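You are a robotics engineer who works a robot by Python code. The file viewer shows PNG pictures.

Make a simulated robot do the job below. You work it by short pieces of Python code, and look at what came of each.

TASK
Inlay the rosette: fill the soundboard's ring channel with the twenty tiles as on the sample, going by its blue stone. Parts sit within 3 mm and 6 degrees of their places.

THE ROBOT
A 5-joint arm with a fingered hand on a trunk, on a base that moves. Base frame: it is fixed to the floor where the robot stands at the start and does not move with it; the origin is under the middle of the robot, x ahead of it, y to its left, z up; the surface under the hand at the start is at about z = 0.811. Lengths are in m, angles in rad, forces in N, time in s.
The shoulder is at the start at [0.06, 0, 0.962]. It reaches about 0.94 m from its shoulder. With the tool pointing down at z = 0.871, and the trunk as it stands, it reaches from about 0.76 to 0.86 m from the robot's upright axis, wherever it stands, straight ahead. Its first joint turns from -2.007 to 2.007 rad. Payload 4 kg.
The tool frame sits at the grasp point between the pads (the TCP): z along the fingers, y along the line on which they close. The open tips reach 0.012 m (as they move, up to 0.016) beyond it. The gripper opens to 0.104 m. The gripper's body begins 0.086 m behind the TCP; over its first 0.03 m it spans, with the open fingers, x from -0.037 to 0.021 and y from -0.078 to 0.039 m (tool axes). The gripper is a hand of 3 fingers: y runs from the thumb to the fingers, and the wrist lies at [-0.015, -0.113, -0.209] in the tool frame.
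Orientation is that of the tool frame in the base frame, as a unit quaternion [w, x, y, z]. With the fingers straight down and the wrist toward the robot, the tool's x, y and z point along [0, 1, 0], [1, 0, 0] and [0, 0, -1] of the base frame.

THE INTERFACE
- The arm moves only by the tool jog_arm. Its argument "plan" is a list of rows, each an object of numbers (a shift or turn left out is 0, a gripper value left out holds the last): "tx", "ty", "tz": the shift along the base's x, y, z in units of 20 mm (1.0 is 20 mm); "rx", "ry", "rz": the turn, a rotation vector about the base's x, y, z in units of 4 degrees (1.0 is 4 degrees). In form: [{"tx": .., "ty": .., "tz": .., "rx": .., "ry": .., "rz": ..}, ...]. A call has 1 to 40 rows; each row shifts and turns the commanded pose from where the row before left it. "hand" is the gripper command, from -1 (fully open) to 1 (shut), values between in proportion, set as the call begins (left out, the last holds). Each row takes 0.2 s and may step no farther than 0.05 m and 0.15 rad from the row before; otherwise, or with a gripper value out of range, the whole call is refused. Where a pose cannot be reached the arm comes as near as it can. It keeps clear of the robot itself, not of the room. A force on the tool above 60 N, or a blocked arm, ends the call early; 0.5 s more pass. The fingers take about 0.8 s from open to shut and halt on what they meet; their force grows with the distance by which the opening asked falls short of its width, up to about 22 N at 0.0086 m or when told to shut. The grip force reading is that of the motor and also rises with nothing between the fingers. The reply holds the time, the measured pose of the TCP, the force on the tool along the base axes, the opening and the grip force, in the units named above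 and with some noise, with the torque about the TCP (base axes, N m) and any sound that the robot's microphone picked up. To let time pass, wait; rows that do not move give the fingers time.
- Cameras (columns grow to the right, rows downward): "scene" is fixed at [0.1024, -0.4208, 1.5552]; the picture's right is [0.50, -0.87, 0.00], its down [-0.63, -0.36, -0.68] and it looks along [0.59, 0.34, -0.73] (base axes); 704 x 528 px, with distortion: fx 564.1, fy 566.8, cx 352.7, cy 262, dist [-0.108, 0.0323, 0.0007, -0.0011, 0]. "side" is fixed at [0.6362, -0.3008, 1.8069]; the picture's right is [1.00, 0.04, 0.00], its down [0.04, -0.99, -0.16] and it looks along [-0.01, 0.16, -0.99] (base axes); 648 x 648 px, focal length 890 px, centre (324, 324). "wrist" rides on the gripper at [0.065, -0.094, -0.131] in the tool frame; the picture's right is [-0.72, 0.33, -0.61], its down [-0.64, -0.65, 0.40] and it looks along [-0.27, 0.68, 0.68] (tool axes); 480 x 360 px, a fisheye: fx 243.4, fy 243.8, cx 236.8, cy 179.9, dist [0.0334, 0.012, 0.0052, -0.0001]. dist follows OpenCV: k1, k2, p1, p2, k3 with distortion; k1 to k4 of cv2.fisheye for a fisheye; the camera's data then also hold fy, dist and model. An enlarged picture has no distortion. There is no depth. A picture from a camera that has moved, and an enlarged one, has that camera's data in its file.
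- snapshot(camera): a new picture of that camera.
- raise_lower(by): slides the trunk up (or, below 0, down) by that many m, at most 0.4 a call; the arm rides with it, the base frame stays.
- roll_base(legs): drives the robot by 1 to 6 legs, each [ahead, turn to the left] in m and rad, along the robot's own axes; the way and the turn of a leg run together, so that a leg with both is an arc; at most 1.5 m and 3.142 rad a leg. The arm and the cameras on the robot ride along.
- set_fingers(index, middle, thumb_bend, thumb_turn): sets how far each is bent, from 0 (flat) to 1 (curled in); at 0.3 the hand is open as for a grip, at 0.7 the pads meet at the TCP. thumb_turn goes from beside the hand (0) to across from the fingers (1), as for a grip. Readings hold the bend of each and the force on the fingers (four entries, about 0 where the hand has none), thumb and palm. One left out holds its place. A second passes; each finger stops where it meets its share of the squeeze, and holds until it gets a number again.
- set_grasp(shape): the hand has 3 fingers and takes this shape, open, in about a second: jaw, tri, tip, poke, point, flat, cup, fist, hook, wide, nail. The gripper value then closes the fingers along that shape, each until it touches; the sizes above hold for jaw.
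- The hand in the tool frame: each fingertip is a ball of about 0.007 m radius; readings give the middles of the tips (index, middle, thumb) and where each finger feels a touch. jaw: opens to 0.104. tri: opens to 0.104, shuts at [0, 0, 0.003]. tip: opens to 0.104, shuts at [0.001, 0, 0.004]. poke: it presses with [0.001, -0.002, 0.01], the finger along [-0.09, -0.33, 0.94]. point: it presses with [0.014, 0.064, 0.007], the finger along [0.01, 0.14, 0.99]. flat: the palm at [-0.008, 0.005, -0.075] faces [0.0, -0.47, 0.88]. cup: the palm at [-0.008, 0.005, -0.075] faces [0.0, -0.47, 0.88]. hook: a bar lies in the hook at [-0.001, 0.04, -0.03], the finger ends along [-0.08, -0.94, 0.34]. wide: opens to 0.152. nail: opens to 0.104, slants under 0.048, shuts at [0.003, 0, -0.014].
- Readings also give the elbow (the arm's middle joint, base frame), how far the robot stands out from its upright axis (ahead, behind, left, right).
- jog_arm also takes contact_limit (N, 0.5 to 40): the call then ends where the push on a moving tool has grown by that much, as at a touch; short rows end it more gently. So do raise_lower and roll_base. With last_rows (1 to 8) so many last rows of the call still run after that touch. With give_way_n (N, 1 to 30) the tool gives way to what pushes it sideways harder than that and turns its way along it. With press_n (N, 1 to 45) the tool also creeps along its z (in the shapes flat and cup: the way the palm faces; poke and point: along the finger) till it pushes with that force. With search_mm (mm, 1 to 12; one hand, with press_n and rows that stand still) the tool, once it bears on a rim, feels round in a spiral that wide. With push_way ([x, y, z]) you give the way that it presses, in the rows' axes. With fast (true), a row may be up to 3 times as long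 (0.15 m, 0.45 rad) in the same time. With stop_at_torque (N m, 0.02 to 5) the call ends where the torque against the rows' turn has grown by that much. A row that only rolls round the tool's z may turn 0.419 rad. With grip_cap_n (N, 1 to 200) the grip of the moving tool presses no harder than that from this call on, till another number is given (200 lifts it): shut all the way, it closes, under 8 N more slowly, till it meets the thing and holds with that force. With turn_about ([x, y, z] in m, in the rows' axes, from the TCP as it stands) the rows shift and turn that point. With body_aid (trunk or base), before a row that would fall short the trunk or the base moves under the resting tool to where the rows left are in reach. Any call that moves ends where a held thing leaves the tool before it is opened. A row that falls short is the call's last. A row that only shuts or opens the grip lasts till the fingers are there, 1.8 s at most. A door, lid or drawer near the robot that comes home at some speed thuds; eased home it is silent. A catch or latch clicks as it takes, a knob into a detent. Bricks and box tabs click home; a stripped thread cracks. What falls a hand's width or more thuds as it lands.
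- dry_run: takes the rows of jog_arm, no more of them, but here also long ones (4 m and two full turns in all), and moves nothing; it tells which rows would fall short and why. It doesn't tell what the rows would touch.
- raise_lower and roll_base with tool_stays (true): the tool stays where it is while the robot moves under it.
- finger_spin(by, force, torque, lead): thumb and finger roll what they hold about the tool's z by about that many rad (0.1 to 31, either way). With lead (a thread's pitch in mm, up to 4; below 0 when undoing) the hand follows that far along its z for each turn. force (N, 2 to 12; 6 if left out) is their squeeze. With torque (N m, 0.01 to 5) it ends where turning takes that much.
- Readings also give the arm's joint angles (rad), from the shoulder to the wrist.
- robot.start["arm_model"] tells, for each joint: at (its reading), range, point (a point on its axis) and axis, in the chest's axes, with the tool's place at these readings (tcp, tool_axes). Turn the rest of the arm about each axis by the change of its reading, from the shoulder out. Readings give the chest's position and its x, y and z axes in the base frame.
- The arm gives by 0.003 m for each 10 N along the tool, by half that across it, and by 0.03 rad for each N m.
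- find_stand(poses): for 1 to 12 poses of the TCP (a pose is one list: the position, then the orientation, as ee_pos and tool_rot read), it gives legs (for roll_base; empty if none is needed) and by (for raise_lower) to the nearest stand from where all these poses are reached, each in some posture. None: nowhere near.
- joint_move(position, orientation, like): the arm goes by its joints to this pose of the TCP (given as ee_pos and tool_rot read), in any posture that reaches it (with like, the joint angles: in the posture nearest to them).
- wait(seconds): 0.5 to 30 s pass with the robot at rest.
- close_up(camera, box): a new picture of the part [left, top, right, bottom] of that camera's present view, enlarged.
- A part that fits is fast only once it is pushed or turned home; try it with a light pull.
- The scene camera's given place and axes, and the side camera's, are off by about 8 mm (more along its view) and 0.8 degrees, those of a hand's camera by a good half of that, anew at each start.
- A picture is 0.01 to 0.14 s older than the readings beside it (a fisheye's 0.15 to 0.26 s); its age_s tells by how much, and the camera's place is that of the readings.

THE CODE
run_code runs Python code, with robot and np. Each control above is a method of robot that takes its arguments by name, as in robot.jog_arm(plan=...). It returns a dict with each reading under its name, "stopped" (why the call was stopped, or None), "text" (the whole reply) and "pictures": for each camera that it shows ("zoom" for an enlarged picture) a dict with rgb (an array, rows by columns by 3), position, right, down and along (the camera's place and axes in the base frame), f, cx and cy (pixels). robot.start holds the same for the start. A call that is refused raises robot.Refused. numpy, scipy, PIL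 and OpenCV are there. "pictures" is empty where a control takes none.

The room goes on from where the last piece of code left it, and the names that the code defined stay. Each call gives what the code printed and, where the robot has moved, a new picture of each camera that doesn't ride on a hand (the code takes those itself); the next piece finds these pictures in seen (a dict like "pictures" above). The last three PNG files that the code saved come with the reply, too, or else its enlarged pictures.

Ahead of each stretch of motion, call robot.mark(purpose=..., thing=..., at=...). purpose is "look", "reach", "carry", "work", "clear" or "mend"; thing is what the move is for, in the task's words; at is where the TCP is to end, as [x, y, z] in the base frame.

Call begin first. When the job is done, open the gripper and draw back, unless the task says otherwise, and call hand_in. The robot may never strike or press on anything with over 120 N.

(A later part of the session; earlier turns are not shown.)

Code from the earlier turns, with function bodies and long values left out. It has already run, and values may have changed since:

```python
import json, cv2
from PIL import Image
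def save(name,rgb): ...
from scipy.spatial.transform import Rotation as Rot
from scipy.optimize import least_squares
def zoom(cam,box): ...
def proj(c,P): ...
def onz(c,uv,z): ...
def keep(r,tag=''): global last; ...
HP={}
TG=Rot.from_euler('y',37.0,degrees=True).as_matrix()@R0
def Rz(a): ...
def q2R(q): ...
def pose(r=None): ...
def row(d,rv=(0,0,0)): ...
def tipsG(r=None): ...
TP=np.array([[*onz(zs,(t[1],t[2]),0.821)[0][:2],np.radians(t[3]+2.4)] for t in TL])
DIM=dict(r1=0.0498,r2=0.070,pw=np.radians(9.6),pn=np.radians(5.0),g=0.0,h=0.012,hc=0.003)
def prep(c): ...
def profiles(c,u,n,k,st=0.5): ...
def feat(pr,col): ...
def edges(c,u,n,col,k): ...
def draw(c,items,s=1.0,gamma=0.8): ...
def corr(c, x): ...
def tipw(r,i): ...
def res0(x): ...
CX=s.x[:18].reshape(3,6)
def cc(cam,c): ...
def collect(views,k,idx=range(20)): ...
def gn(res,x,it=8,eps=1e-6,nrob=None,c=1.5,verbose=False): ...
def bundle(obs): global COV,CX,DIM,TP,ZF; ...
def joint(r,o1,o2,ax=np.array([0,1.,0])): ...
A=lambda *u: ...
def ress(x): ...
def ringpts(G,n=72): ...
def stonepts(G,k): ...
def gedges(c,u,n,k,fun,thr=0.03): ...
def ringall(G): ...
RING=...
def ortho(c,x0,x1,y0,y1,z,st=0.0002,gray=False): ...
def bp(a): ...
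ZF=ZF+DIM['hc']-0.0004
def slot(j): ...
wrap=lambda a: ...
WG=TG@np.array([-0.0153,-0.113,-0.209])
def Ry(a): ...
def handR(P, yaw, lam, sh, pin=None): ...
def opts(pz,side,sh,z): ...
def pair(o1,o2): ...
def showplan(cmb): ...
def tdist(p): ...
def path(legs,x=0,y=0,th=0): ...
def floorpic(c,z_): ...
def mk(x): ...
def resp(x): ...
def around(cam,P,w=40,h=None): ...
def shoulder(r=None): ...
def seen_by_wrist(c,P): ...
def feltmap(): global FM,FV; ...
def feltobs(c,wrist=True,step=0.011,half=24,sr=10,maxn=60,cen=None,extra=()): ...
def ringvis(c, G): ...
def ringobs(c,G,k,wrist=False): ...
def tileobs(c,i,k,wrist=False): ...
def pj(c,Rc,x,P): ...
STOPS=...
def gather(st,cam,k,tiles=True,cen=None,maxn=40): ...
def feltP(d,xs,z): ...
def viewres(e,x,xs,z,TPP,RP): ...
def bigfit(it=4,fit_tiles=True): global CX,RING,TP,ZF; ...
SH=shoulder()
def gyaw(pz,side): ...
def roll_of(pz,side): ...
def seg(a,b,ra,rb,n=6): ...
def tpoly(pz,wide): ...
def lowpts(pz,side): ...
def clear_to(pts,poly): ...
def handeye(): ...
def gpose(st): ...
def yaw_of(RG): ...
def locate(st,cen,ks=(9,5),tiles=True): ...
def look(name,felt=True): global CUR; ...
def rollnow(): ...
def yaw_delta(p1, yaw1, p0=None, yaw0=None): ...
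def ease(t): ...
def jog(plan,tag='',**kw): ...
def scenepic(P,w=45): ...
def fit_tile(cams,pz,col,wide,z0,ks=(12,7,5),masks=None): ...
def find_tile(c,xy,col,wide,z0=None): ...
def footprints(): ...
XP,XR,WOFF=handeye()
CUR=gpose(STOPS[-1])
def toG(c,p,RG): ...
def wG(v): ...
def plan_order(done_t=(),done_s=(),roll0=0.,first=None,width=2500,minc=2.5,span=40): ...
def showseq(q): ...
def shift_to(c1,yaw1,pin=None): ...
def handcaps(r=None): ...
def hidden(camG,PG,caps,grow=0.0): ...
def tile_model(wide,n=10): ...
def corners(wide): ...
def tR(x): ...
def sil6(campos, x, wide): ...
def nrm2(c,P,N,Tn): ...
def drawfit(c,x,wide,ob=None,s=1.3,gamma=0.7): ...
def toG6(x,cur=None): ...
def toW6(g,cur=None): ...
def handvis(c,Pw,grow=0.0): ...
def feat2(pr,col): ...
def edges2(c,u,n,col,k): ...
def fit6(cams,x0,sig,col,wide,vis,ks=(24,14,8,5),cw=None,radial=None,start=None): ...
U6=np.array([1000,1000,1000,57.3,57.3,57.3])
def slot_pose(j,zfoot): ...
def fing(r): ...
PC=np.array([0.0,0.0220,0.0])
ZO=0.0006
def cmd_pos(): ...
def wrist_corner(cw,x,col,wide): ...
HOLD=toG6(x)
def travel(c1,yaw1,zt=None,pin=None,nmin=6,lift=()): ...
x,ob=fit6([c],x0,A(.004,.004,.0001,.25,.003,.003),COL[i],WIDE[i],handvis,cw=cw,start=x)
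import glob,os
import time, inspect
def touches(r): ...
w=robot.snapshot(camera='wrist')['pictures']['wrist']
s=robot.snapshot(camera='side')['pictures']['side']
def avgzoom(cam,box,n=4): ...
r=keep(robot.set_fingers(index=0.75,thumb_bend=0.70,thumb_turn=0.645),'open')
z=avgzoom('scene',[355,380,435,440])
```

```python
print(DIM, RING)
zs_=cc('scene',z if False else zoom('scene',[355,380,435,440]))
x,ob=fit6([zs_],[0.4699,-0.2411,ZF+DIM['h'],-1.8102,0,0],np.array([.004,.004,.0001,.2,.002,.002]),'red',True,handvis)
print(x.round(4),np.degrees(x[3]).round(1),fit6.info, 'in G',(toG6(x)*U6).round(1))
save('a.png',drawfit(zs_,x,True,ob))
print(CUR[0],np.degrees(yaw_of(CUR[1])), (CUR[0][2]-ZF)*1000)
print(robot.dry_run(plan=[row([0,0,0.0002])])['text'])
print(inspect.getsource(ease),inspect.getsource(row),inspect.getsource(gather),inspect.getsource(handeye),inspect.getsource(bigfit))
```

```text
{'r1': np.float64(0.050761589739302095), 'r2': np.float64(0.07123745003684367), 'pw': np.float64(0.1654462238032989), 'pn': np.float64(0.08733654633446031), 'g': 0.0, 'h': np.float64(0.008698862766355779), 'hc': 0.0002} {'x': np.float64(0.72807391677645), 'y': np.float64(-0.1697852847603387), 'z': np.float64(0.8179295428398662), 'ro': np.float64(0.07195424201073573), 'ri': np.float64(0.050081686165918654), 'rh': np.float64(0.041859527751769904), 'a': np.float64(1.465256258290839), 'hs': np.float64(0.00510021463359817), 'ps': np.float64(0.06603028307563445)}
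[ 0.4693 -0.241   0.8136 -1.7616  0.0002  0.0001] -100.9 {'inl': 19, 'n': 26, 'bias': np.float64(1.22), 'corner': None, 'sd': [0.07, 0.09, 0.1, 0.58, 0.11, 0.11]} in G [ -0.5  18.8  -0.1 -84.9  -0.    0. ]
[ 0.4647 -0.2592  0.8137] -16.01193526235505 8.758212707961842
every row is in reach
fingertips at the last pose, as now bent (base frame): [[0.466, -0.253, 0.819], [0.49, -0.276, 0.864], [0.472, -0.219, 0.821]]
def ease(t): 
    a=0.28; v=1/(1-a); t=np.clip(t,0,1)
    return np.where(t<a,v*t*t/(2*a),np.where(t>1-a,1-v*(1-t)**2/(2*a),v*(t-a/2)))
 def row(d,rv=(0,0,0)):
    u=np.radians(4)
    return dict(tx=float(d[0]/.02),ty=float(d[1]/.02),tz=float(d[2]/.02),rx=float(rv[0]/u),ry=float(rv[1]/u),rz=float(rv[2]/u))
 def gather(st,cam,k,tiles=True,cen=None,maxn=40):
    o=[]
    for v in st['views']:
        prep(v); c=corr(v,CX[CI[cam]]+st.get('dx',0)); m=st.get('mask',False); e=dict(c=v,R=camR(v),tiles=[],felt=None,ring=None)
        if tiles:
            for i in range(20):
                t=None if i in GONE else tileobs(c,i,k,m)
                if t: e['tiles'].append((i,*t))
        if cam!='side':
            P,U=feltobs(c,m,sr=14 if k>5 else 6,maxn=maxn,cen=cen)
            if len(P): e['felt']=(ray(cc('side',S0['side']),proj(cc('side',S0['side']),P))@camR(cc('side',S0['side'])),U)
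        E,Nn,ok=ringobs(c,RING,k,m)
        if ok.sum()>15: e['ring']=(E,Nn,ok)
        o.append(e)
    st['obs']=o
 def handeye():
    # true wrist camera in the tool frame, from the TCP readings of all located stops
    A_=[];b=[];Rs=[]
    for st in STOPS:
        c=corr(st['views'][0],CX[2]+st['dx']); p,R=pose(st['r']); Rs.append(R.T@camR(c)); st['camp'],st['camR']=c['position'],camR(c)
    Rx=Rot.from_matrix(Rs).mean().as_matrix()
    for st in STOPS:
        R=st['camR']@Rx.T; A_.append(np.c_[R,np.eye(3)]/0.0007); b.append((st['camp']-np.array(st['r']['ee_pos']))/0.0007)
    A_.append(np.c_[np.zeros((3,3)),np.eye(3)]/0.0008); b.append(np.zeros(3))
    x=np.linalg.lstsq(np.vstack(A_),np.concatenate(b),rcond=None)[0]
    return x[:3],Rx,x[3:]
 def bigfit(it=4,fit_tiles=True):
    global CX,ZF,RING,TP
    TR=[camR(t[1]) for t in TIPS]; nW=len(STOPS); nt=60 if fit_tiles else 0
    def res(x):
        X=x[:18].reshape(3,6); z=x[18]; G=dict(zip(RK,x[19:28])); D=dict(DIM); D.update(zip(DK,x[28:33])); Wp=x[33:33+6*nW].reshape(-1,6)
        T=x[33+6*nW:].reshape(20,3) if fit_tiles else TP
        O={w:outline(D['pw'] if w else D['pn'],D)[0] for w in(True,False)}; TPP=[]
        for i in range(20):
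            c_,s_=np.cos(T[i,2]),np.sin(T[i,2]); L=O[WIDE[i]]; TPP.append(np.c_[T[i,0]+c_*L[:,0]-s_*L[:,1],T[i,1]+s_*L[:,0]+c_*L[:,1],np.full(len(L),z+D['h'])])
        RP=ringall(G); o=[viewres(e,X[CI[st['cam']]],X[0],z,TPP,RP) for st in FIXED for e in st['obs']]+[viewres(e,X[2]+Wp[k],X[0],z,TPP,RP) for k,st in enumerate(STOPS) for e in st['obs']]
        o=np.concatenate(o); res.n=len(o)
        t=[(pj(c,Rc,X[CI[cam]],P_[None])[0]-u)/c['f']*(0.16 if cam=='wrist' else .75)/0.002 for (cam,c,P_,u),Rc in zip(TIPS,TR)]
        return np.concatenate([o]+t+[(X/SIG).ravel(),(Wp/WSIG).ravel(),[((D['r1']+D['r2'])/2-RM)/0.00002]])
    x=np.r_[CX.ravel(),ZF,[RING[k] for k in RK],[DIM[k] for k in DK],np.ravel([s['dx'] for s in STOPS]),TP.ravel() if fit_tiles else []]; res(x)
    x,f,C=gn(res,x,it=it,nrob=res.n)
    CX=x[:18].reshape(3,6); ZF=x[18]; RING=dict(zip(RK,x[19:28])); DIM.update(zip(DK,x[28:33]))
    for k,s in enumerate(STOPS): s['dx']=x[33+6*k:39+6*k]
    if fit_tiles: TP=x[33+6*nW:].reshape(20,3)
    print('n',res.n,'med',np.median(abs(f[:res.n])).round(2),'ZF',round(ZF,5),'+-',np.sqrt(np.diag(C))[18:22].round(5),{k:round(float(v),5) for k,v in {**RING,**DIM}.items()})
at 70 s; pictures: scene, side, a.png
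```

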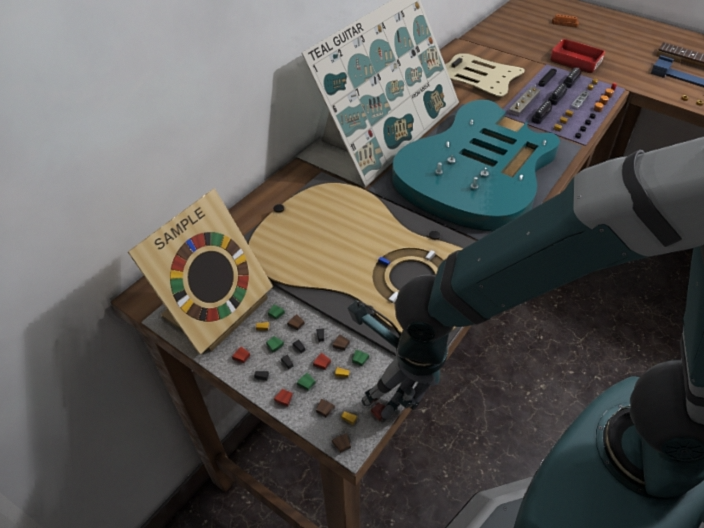

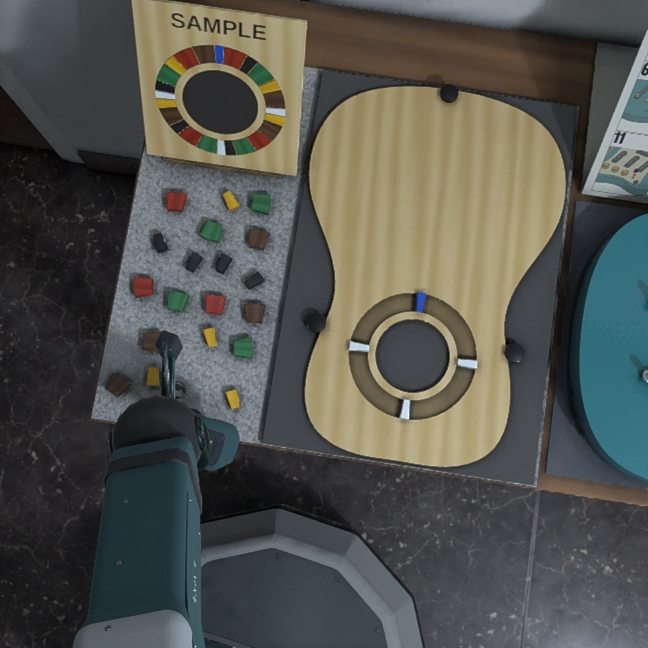

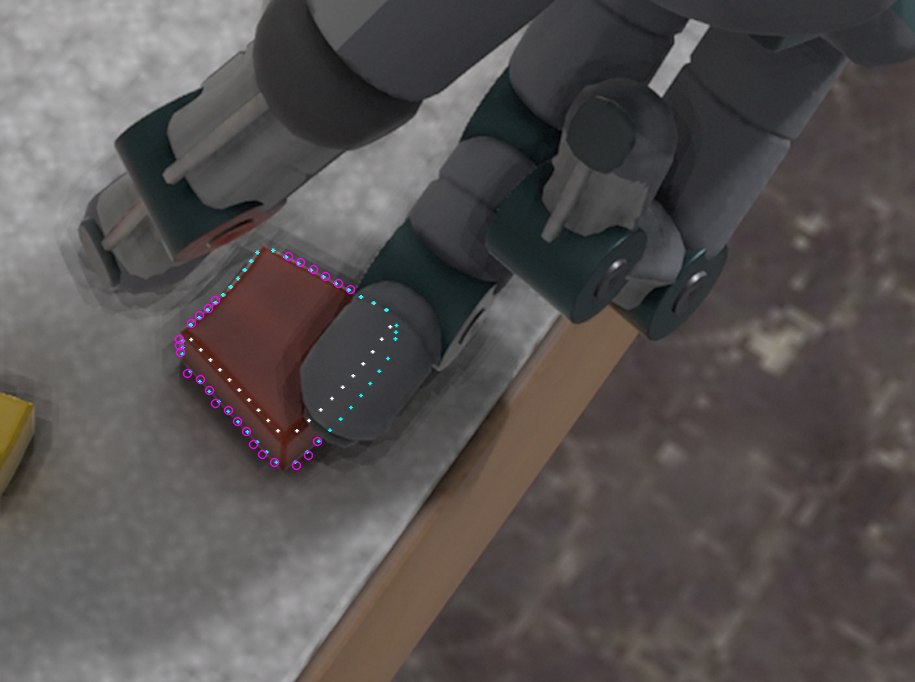

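```python
TP[3]=[x[0],x[1],x[3]]
def lean_of(RG,az):
    return float(np.arcsin(-(RG[:,2]@[np.cos(az),np.sin(az),0])))
def state(pin,cur=None):
    p,RG=cur or CUR; W=p+RG@WG; az=np.arctan2(W[1]-SH[1],W[0]-SH[0]); lam=lean_of(RG,az)
    M=Ry(lam)@Rz(-az)@RG
    return p+RG@pin,az+yaw_of(M),lam
def poseG(P,yaw,lam,pin):
    RG,_,_=handR(P,yaw,lam,SH,pin); return P-RG@pin,RG
def rows_of(states,pin):
    Q=[poseG(P,y,l,pin) for P,y,l in states]
    return [row(b[0]-a[0],Rot.from_matrix(b[1]@a[1].T).as_rotvec()) for a,b in zip(Q[:-1],Q[1:])],Q[-1][0]
PDIR=np.radians(99); PK=A(-.0041,.0234,-.0004)
P0,y0,l0=state(PK); P1=np.r_[TP[3][:2],ZF]; y1=y0+wrap(gyaw(TP[3],1)-y0); l1=np.radians(-3)
print(P0,P1,np.degrees([y0,y1,l0]))
sl=[0,.45,.85,1,1,1]; sz=[0,0,.1,.45,.8,1]
sts=[(np.r_[P0[:2]+(P1-P0)[:2]*a,P0[2]+(P1-P0)[2]*b],y0+(y1-y0)*a,l0+(l1-l0)*a) for a,b in zip(sl,sz)]
plan,pe=rows_of(sts,PK); print(robot.dry_run(plan=plan)['text'])
robot.mark(purpose='mend',thing='red tile',at=pe.tolist())
r=jog(plan,'down'); fing(r); st=look('down3')
P_,y_,l_=state(PK); print('err',((P_-P1)*1000).round(2),np.degrees([y_-y1,l_]).round(2))
zs_=cc('scene',zoom('scene',[355,380,435,440]))
x,ob=fit6([zs_],[*TP[3][:2],ZF+DIM['h'],TP[3][2],0,0],np.array([.004,.004,.0001,.2,.002,.002]),'red',True,handvis)
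print(x.round(4),fit6.info,'in G',(toG6(x)*U6).round(1)); save('a.png',drawfit(zs_,x,True,ob))
```

```text
[ 0.4672 -0.2356  0.8133] [ 0.4693 -0.241   0.8049] [-16.0119 -19.933   -0.0293]
every row is in reach
fingertips at the last pose, as now bent (base frame): [[0.467, -0.258, 0.812], [0.489, -0.281, 0.857], [0.475, -0.225, 0.812]]
down t 71.7 F [-0.5, 0.1, 0.6] ff [0.0, 0.0, 0.0, 0.0, 0.1, 0.0] roll 2.161 
{'finger_force': 0.1, 'finger forces': [0.0, 0.0, 0.0, 0.0, 0.1, 0.0], 'mean force': None, 'grip_width': 0.0228} tips [[-0.7, 5.5, 6.2], [-4.9, 42.8, 8.7]] touch []
down3 fit (110, 0.32) dx [-1.  -0.3  1.1  0.9  1.  -0.2] reading-located [-0.6  0.5 -0.2] tilt [-0.76  2.9 ]
err [-0.4  -0.79  0.89] [ 0.02 -3.  ]
[ 0.4695 -0.2409  0.8136 -1.7845  0.0001 -0.    ] {'inl': 22, 'n': 28, 'bias': np.float64(0.8), 'corner': None, 'sd': [0.07, 0.08, 0.1, 0.46, 0.11, 0.11]} in G [ -3.7  24.2   7.4 -82.3  -1.4   2.7]
at 72 s; pictures: scene, side, a.png
```

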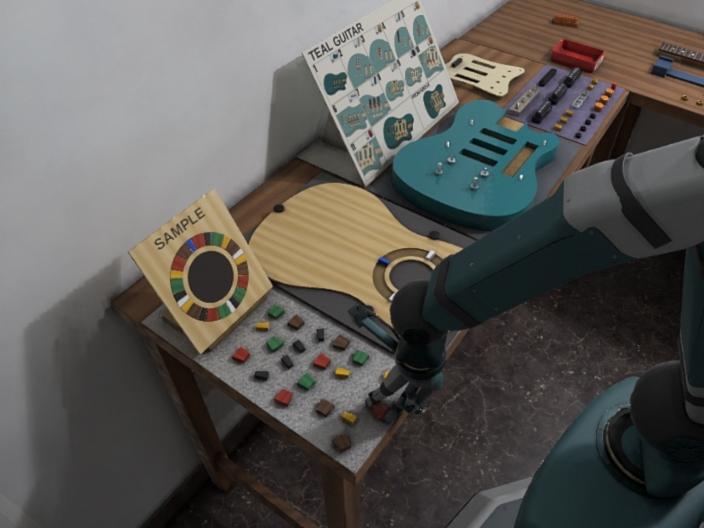

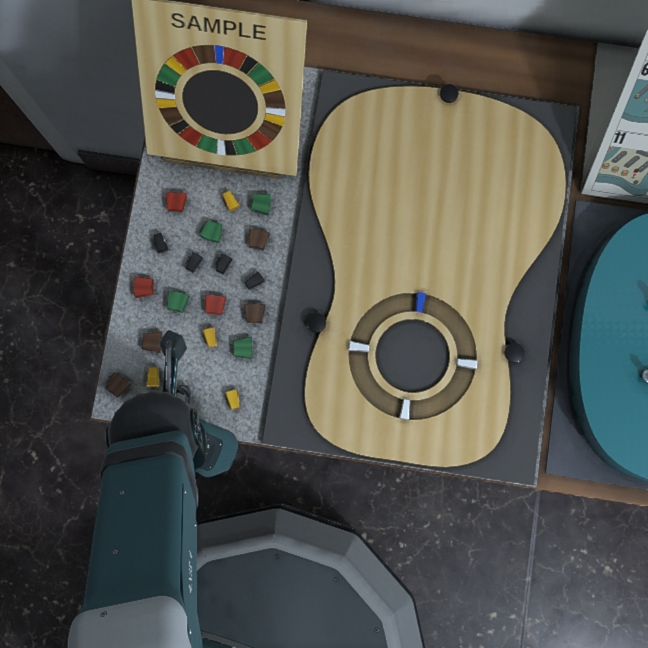

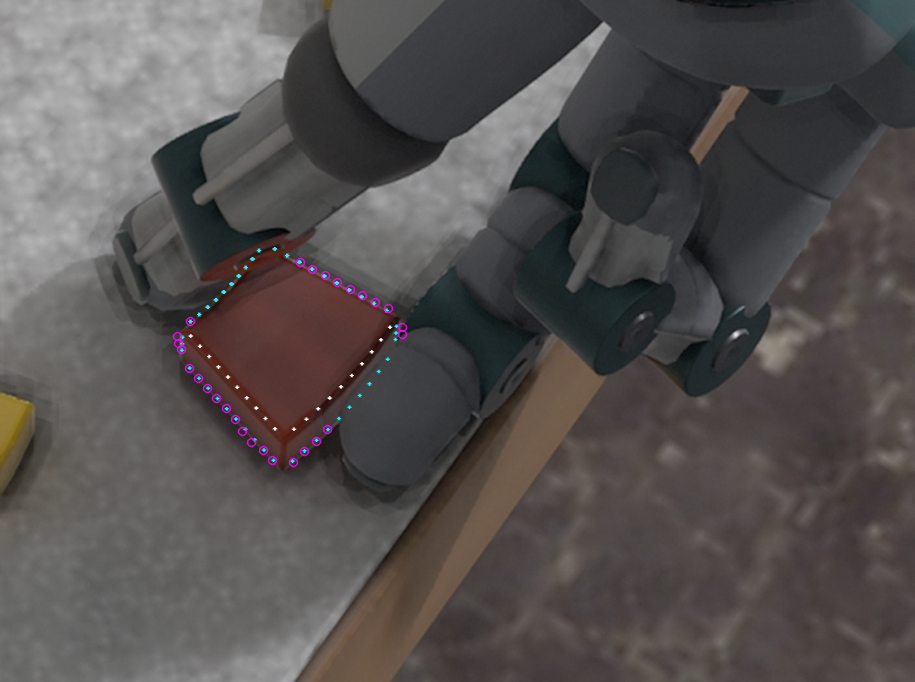

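```python
robot.mark(purpose='mend',thing='red tile',at=(CUR[0]-[0,0,.001]).tolist())
r=jog([row([0.0002,0.0004,-0.0011])],'down'); fing(r); st=look('down3b')
P_,y_,l_=state(PK); print('err',((P_-P1)*1000).round(2),np.degrees([y_-y1,l_]).round(2))
```

```text
down t 72.4 F [-0.1, 0.0, 1.7] ff [1.2, 0.1, 0.0, 0.1, 0.1, 0.1] roll 2.159 ['touch: [[0.0069, 0.0126, -0.0075], -, -]']
{'finger_force': 0.3, 'finger forces': [1.2, 0.1, 0.0, 0.1, 0.1, 0.1], 'mean force': None, 'grip_width': 0.0229} tips [[-1.6, 4.3, 5.7], [-4.9, 42.8, 8.7]] touch ['touch: [[0.0069, 0.0126, -0.0075], -, -]']
down3b fit (125, 0.37) dx [ 0.  -0.5  0.7  1.4  0.2 -0. ] reading-located [-0.4  1.1 -0.2] tilt [-0.75  2.91]
err [-0.01  0.53 -1.57] [ 0.03 -3.01]
at 72 s; pictures: scene, side, 308_zoom.png, 309_zoom.png, 310_zoom.png
```

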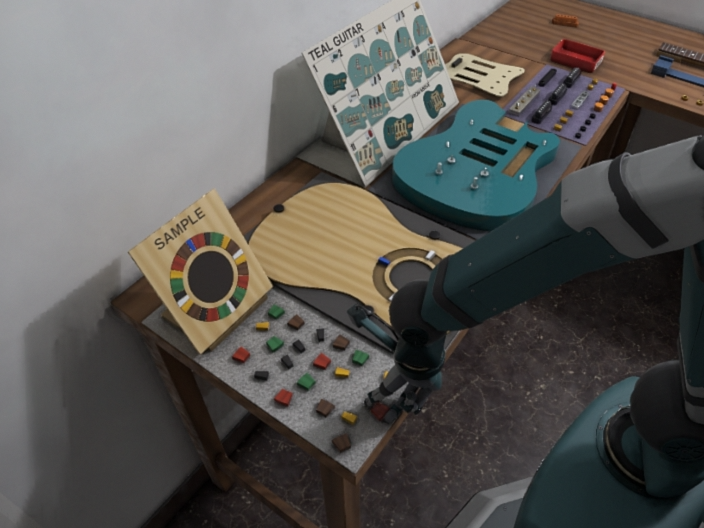

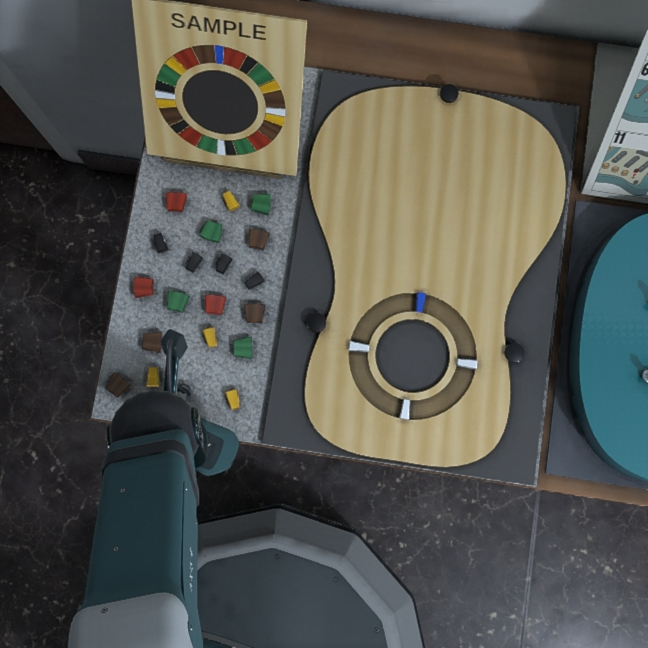

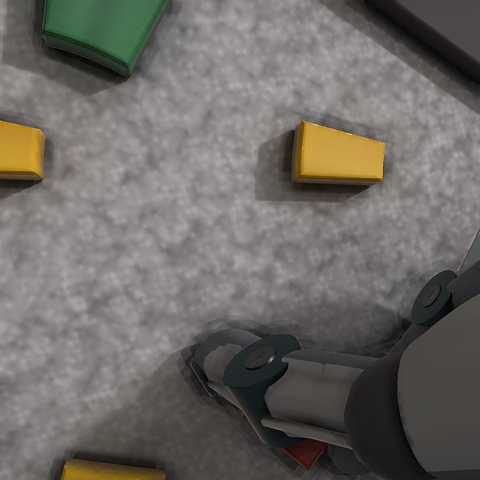

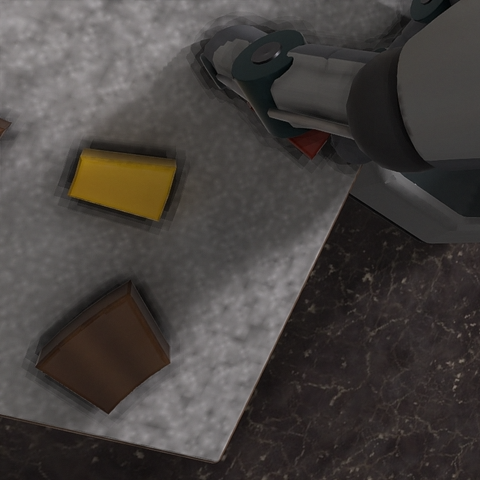

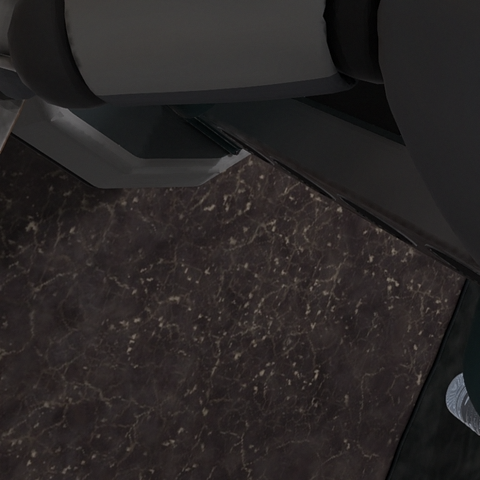

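```python
def fing(r):
    tc=touches(r); T=tipsG(r)*1000
    print('  t',r['clock'],'bend',r['bend'],'ff',[r['finger forces'][k] for k in(0,1,4)],'mot',r['finger_force'],'F',r.get('mean force') or r['wrist_force'],'I',T[0].round(1).tolist(),'T',T[2].round(1).tolist(),'touch',[None if t is None else (np.array(t)@TG.T*1000).round(1).tolist() for t in tc] if tc else '-',r['stopped'] or '')
def heldfit(x0,col,wide,free=False,name='a.png'):
    c=cc('scene',scenepic(x0[:3],40))
    x,ob=fit6([c],x0,np.array([.003,.003,.001 if free else .0001,.2,.15 if free else .002,.15 if free else .002]),col,wide,handvis)
    print('  tile',x[:3].round(4),np.degrees(x[3:]).round(1),fit6.info['inl'],fit6.info['n'],'in G',(toG6(x)*U6).round(1)); save(name,drawfit(c,x,wide,ob)); return x
robot.mark(purpose='mend',thing='red tile',at=CUR[0].tolist())
r=keep(robot.set_fingers(thumb_turn=0.85),'close'); fing(r)
x=heldfit(x,'red',True)
```

```text
t 73.7 bend [0.74, 1.0, 0.7, 0.9] ff [12.7, 0.0, 14.9] mot 13.3 F [-0.68, 0.05, 6.09] I [-0.3, 4.4, 1.9] T [-23.6, 20.7, 11.0] touch [[-4.3, 7.3, 1.2], None, [-19.2, 19.0, 11.3]] 
  tile [ 0.4695 -0.2409  0.8136] [-102.2    0.    -0. ] 0 0 in G [ -3.5  22.7   9.8 -82.3  -1.3   2.7]
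at 74 s; pictures: scene, side, a.png
```

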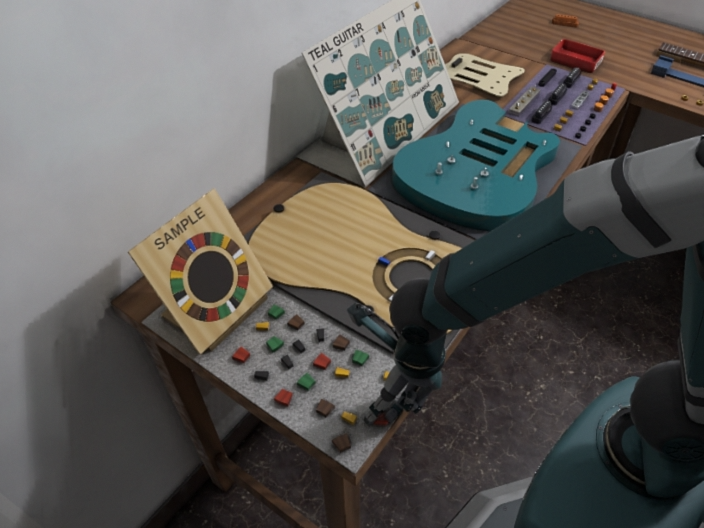

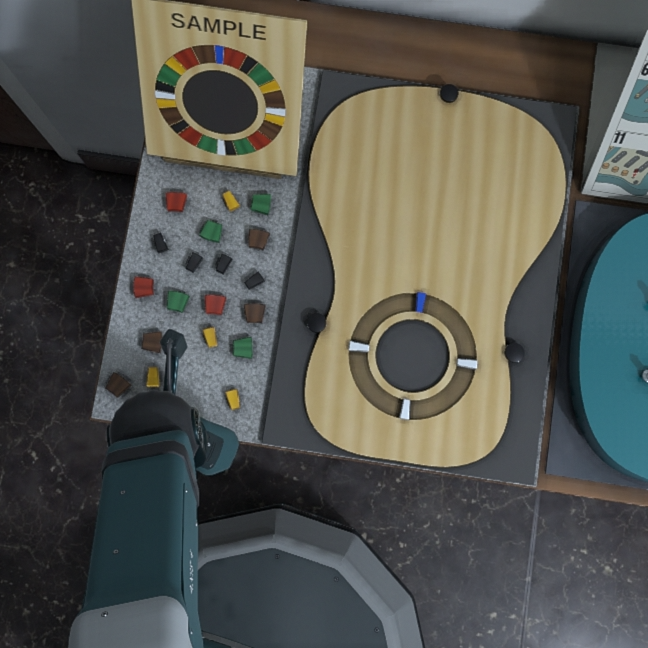

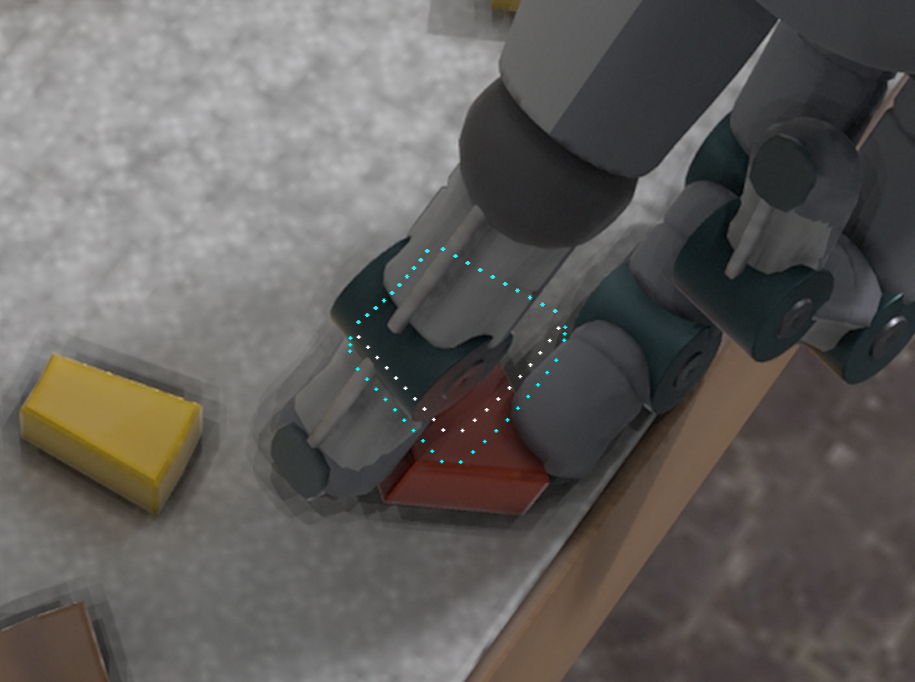

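```python
st=look('held3')
c=cc('scene',zoom('scene',[355,390,405,428]))
save('a.png',(c['rgb']/255)**0.5*255)
z=avgzoom('wrist',[170,165,260,255]); save('b.png',cv2.resize((z['rgb']/255)**0.5*255,None,fx=2,fy=2,interpolation=cv2.INTER_CUBIC).clip(0,255))
print(last['text'])
```

```text
held3 fit (121, 0.26) dx [-0.7  1.2  0.6  1.3  1.5  1. ] reading-located [-0.6  1.   0.2] tilt [-0.65  2.58]
clock: 73.7
ee_pos: [0.4646, -0.2627, 0.8079]
tool_rot: [-0.239, 0.783, 0.543, -0.19]
wrist_force: [-1.7, 2.4, 8.6]
mean force: [-0.68, 0.05, 6.09]
wrist_torque: [0.12, -0.02, 0.05]
grip_width: 0.0155
finger_force: 13.3
shape: fingers
bend: [0.74, 1.0, 0.7, 0.9]
finger forces: [12.7, 0.0, 0.0, 0.0, 14.9, 0.0]
fingertips: [[0.0044, -0.0014, -0.0013], [-0.0105, -0.0068, -0.0566], [0.0207, -0.0255, 0.0054]]
touch: [[0.0073, -0.0042, 0.0016], -, [0.019, -0.0221, 0.0025]]
joint angles: [-0.515, 0.108, 0.0, 2.349, 0.0, 0.731, 2.157]
elbow: [0.5521, -0.5238, 1.296]
trunk travel left (down, up): [-0.475, 0.515]
robot x, y, heading: [0.5526, -0.6538, 1.302]
stands out: [0.443, 0.286, 0.326, 0.326]
chest position: [0.5519, -0.6533, 0.9633]
chest axes: [[0.2694, 0.963, 0.0002], [-0.963, 0.2694, -0.0001], [-0.0002, -0.0002, 1.0]]
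stops so far: 1
at 74 s; pictures: a.png, b.png
```

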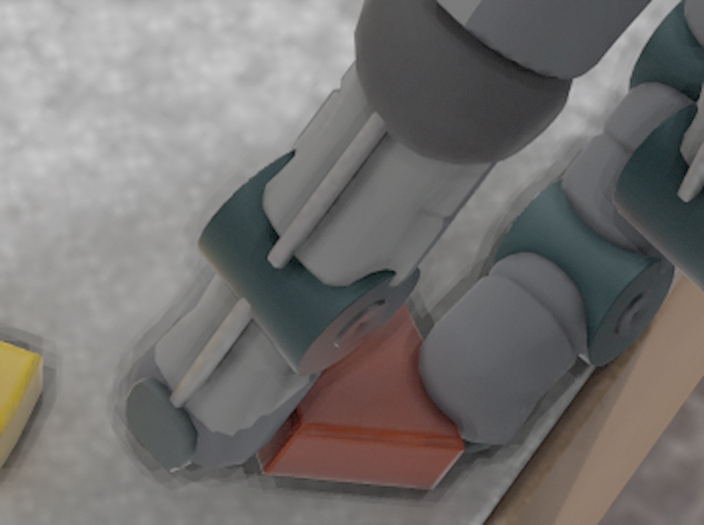

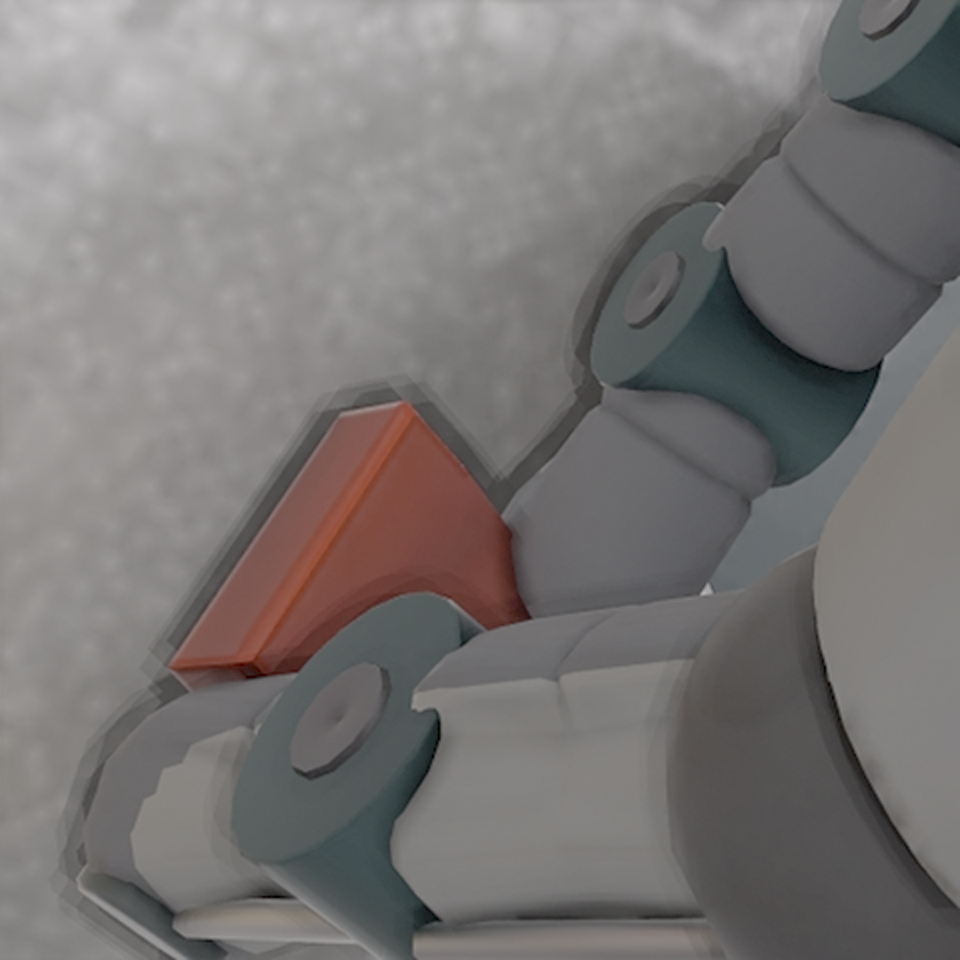

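```python
K=corners(True); print((K*1000).round(1))
cwz=corr(z,CX[2]+STOPS[-1]['dx'])
hh=A(0,0,DIM['h'])
best=[]
for perm in [(0,1,2,3),(3,2,1,0)]:
    oP,iP,iM,oM=[K[k] for k in perm]
    obs=[(c,oP,(408,307)),(cwz,oP,(407/2,403/2)),(cwz,oP-hh,(343/2,408/2)),(cwz,iP,(255/2,668/2)),(cwz,iP-hh,(172/2,667/2)),(c,iM,(298,425)),(c,iM-hh,(262,470)),(c,oM,(462,437)),(c,oM-hh,(437,487))]
    f=lambda y:np.concatenate([proj(cm,y[:3]+tR(y)@P)[0]-u for cm,P,u in obs])
    s=least_squares(f,[0.462,-0.245,0.816,np.radians(-60),0,0.3],x_scale=[1e-3]*3+[.1]*3); best.append((s.cost,s.x,s.fun))
co,x,fu=min(best,key=lambda t:t[0]); print(co,x[:3].round(4),np.degrees(x[3:]).round(1),fu.round(0),'G',(toG6(x)*U6).round(1))
print('bottom corners above felt',(((K-hh)@tR(x).T+x[:3])[:,2]-ZF).round(4))
p,RG=CUR
for nm,v in zip('IMT',tipsG()): print(nm,'in tile frame',(tR(x).T@(p+RG@(v+[0,0,.0013])-x[:3])*1000).round(1))
save('a.png',drawfit(c,x,True)); save('b.png',drawfit(cwz,x,True,s=2))
```

```text
[[  9.3  11.7   0. ]
 [-10.9   8.4   0. ]
 [-10.9  -8.4   0. ]
 [  9.3 -11.7   0. ]]
1571.3429046043962 [ 0.4583 -0.2473  0.8176] [-40.8  -9.8  29.4] [-27. -27.  12.   7.   9.  20.  -9. -20.  -1.  -7.   4.  -5.   6.   8.   9.   8.  -1.  16.] G [-11.9  12.6  10.7 -20.3  -8.1  31.6]
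bottom corners above felt [-0.0012  0.0092  0.0119  0.0026]
I in tile frame [15.7 -3.2  0.3]
M in tile frame [ 18.7 -14.7  56.6]
T in tile frame [-12.7   3.8  -5.4]
at 74 s; pictures: a.png, b.png
```

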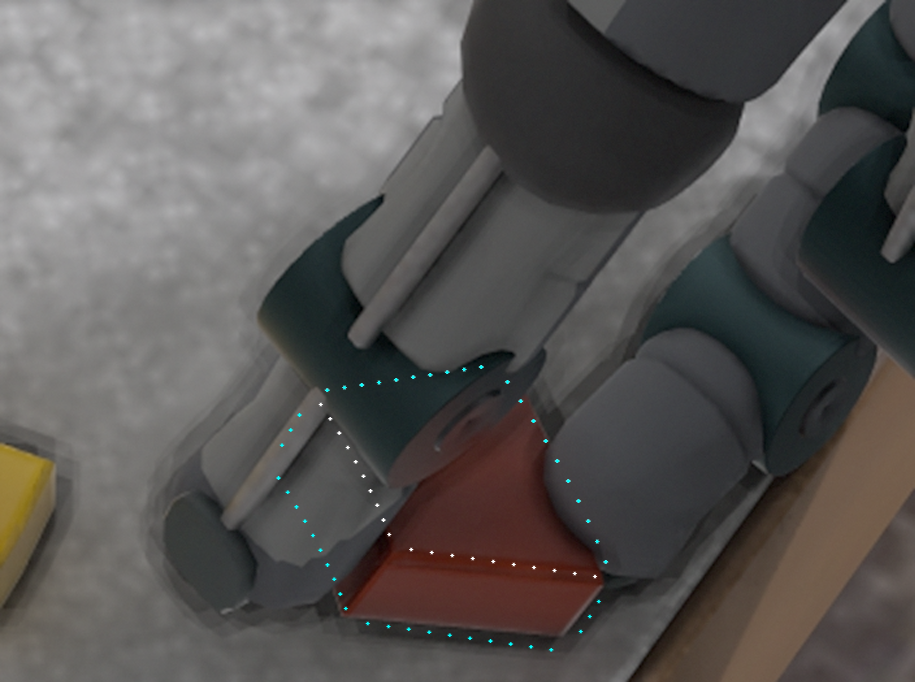

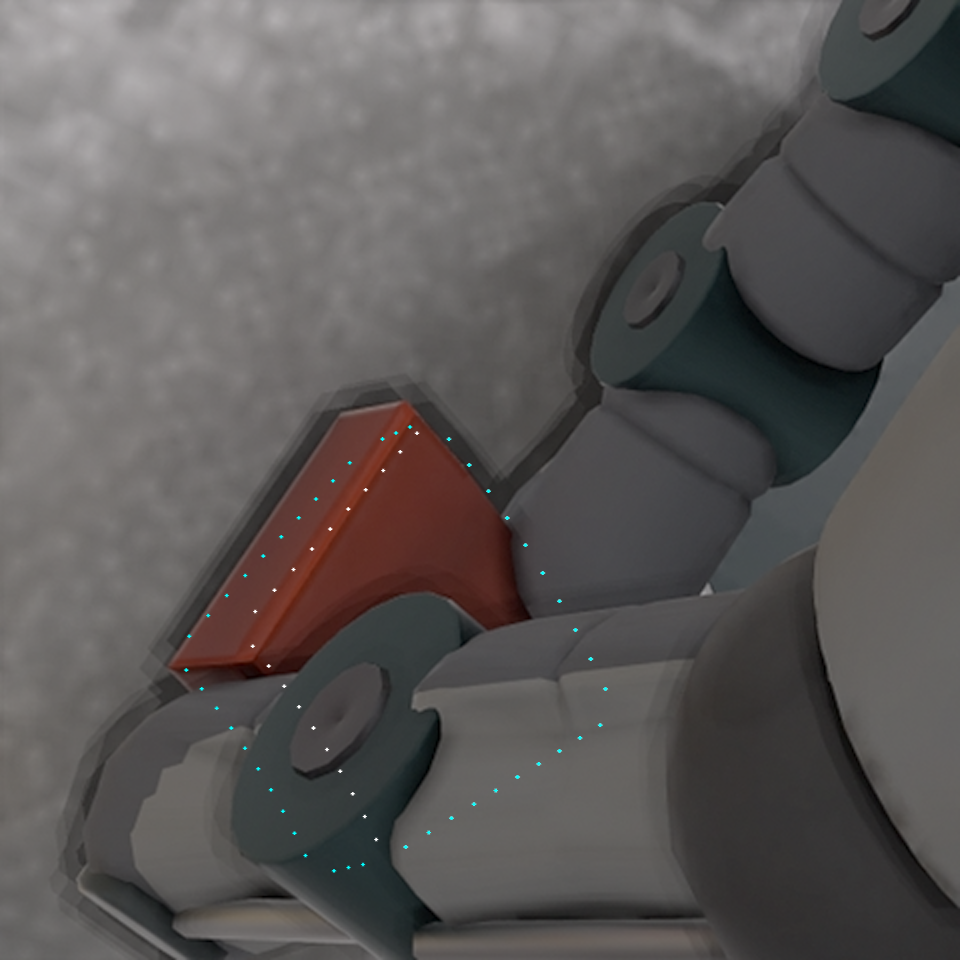

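```python
robot.mark(purpose='mend',thing='red tile',at=CUR[0].tolist())
r=keep(robot.set_fingers(thumb_turn=0.735),'ease'); fing(r)
st=look('ease3')
c=cc('scene',zoom('scene',[350,385,410,430])); save('a.png',(c['rgb']/255)**0.5*255)
z=zoom('wrist',[170,165,260,255]); save('b.png',cv2.resize((z['rgb']/255)**0.5*255,None,fx=1.5,fy=1.5,interpolation=cv2.INTER_CUBIC).clip(0,255))
```

```text
t 75.0 bend [0.77, 1.0, 0.43, 0.81] ff [13.0, 0.0, 0.1] mot 6.7 F [-1.67, 1.07, 9.42] I [-4.4, 5.6, 11.3] T [-7.6, 36.0, 7.6] touch [[12.6, 8.8, 2.4], None, None] 
ease3 fit (130, 0.33) dx [-1.  -0.1  1.1  1.3  1.   1.1] reading-located [ 0.7 -0.4  0.3] tilt [-0.65  2.51]
at 75 s; pictures: scene, side, a.png, b.png
```

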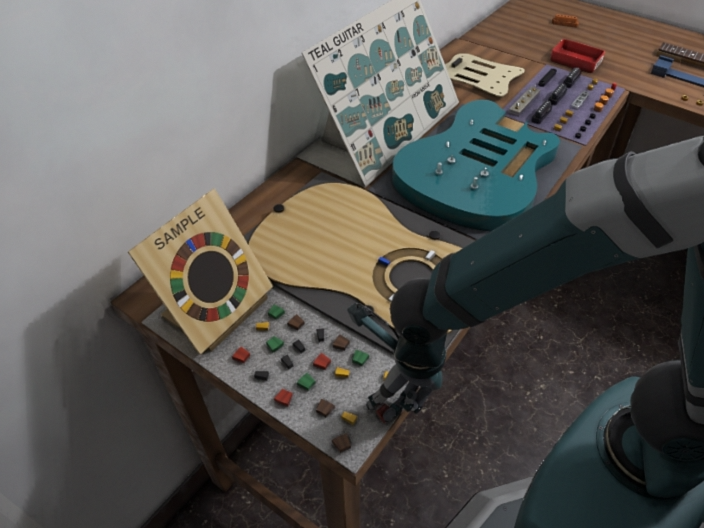

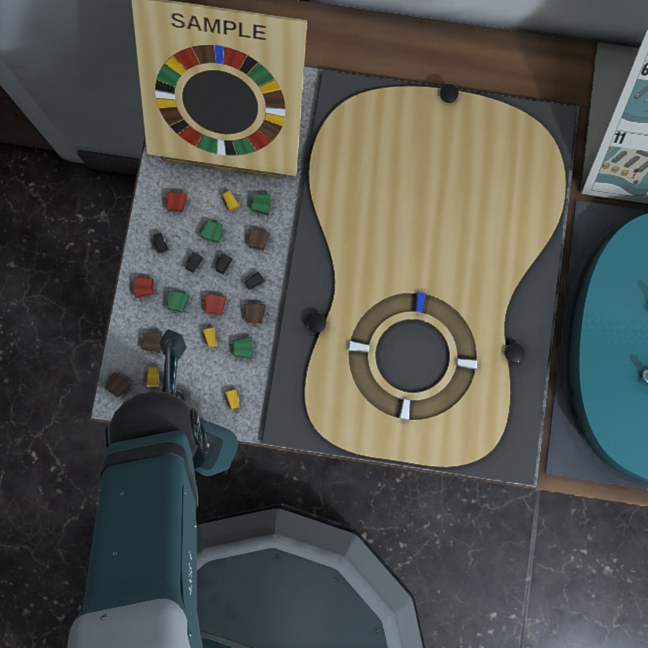

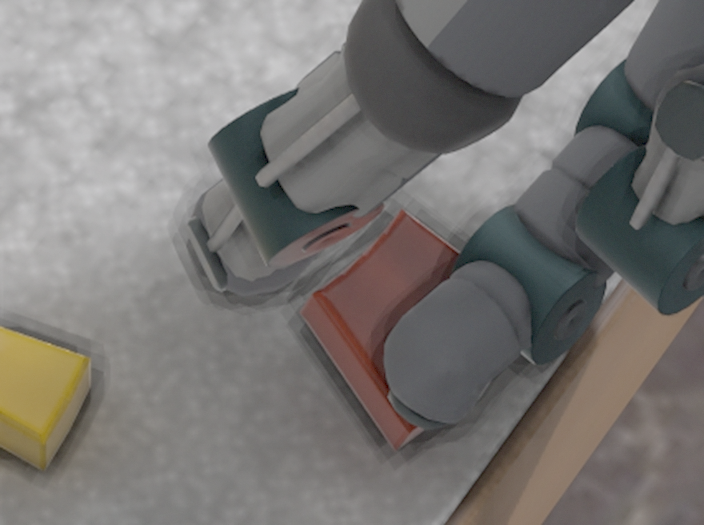

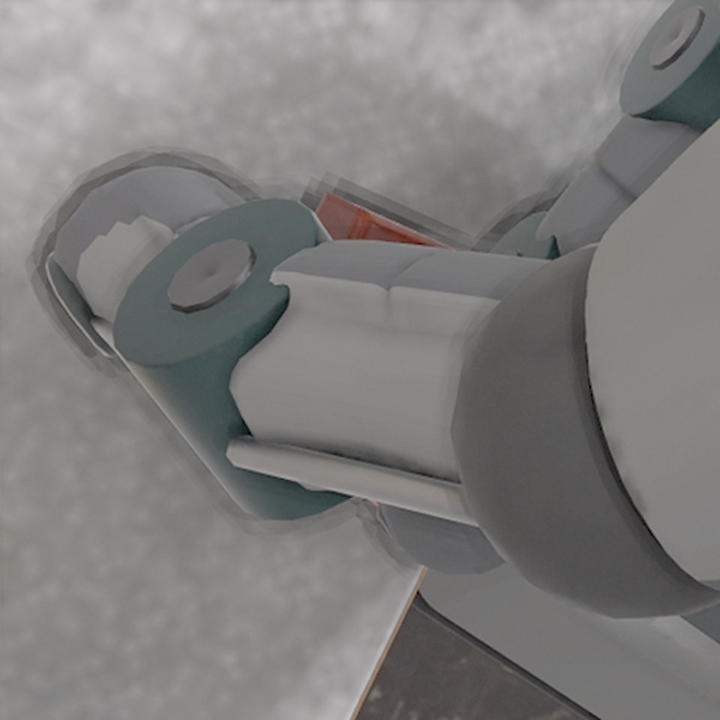

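```python
res_=[]
for yw in (-115,-105,-95):
  for dy in (0,-.003,-.006):
    x_,ob=fit6([c],[0.467,-0.246+dy,ZF+DIM['h'],np.radians(yw),0,0],np.array([.004,.004,.002,.2,.2,.2]),'red',True,handvis); res_.append((fit6.info['inl'],x_,ob,fit6.info))
res_.sort(key=lambda t:-t[0])
for n_,x_,ob,inf in res_[:4]: print(n_,inf['n'],x_[:3].round(4),np.degrees(x_[3:]).round(1),(toG6(x_)*U6).round(1))
x=res_[0][1]; save('a.png',drawfit(c,x,True,res_[0][2]))
print(onz(c,np.array([[445,524],[545,375]]),ZF) if True else '')
```

```text
18 18 [ 0.4698 -0.2497  0.8147] [-109.2    1.1    4.4] [  0.5  14.7   6.5 -89.5  -0.4   6.5]
18 18 [ 0.4696 -0.2499  0.815 ] [-108.6    1.8    6.5] [  0.4  14.5   6.8 -89.    0.4   8.6]
18 18 [ 0.4699 -0.2497  0.8147] [-109.1    0.8    4.8] [  0.5  14.7   6.5 -89.4  -0.7   6.9]
18 18 [ 0.4696 -0.25    0.815 ] [-108.3    1.8    7.5] [  0.4  14.4   6.7 -88.6   0.3   9.7]
[[ 0.4504 -0.2648  0.8049]
 [ 0.475  -0.2666  0.8049]]
at 75 s; pictures: a.png
```

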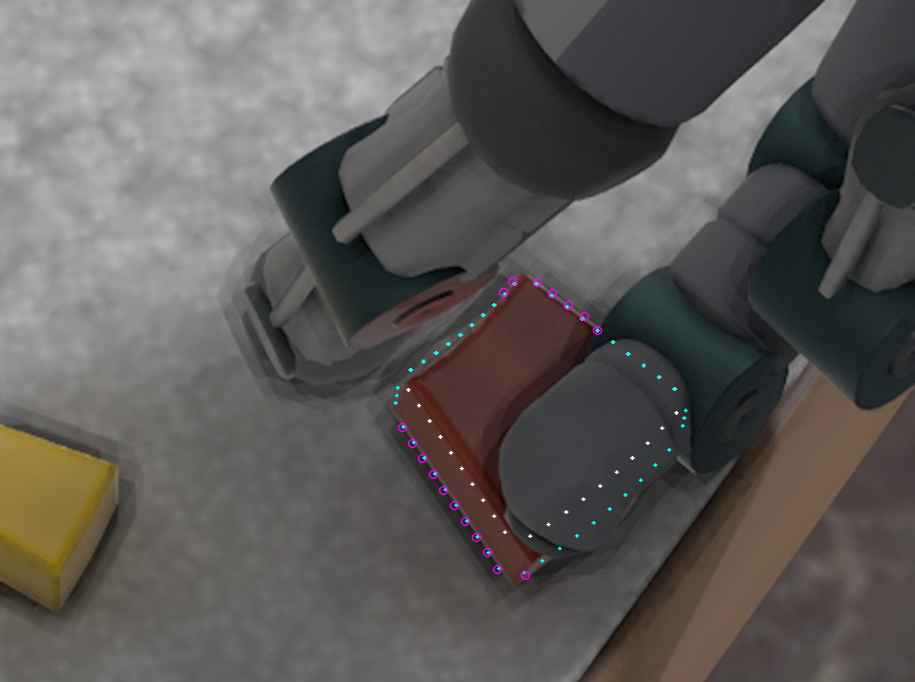

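```python
p,RG=CUR; sdir=A(0.33,0.94,0)
robot.mark(purpose='mend',thing='red tile',at=(p+sdir*0.024+[0,0,.012]).tolist())
plan=[row([0,0,.003]),row(sdir*0.001+[0,0,.0032]),row(sdir*.005),row(sdir*.007),row(sdir*.007),row(sdir*.004+[0,0,.001]),row([0,0,.005])]
r=jog(plan,'slide'); fing(r)
r=keep(robot.set_fingers(index=0.75,thumb_bend=0.735,thumb_turn=0.645),'open'); fing(r)
st=look('slid3')
c=cc('scene',scenepic(A(0.475,-0.235,0.812),40)); save('a.png',(c['rgb']/255)**0.5*255)
```

```text
slide t 76.9 F [-0.2, 0.4, 0.2] ff [0.0, 0.0, 0.0, 0.0, 0.0, 0.1] roll 2.122 
  t 76.9 bend [0.74, 1.0, 0.7, 0.79] ff [0.0, 0.0, 0.0] mot 0.0 F [-0.2, 0.4, 0.2] I [0.9, 6.6, 3.0] T [-8.6, 33.3, 6.5] touch - 
  t 77.8 bend [0.75, 1.0, 0.76, 0.76] ff [0.0, 0.0, 0.1] mot 0.0 F [-0.21, 0.09, -0.24] I [-1.8, 4.5, 6.5] T [-0.6, 40.1, 5.7] touch - 
slid3 fit (204, 0.5) dx [-0.3  0.6  1.1  1.8  1.   0.6] reading-located [-0.3 -0.6  0.4] tilt [-0.61  2.96]
at 78 s; pictures: scene, side, a.png
```

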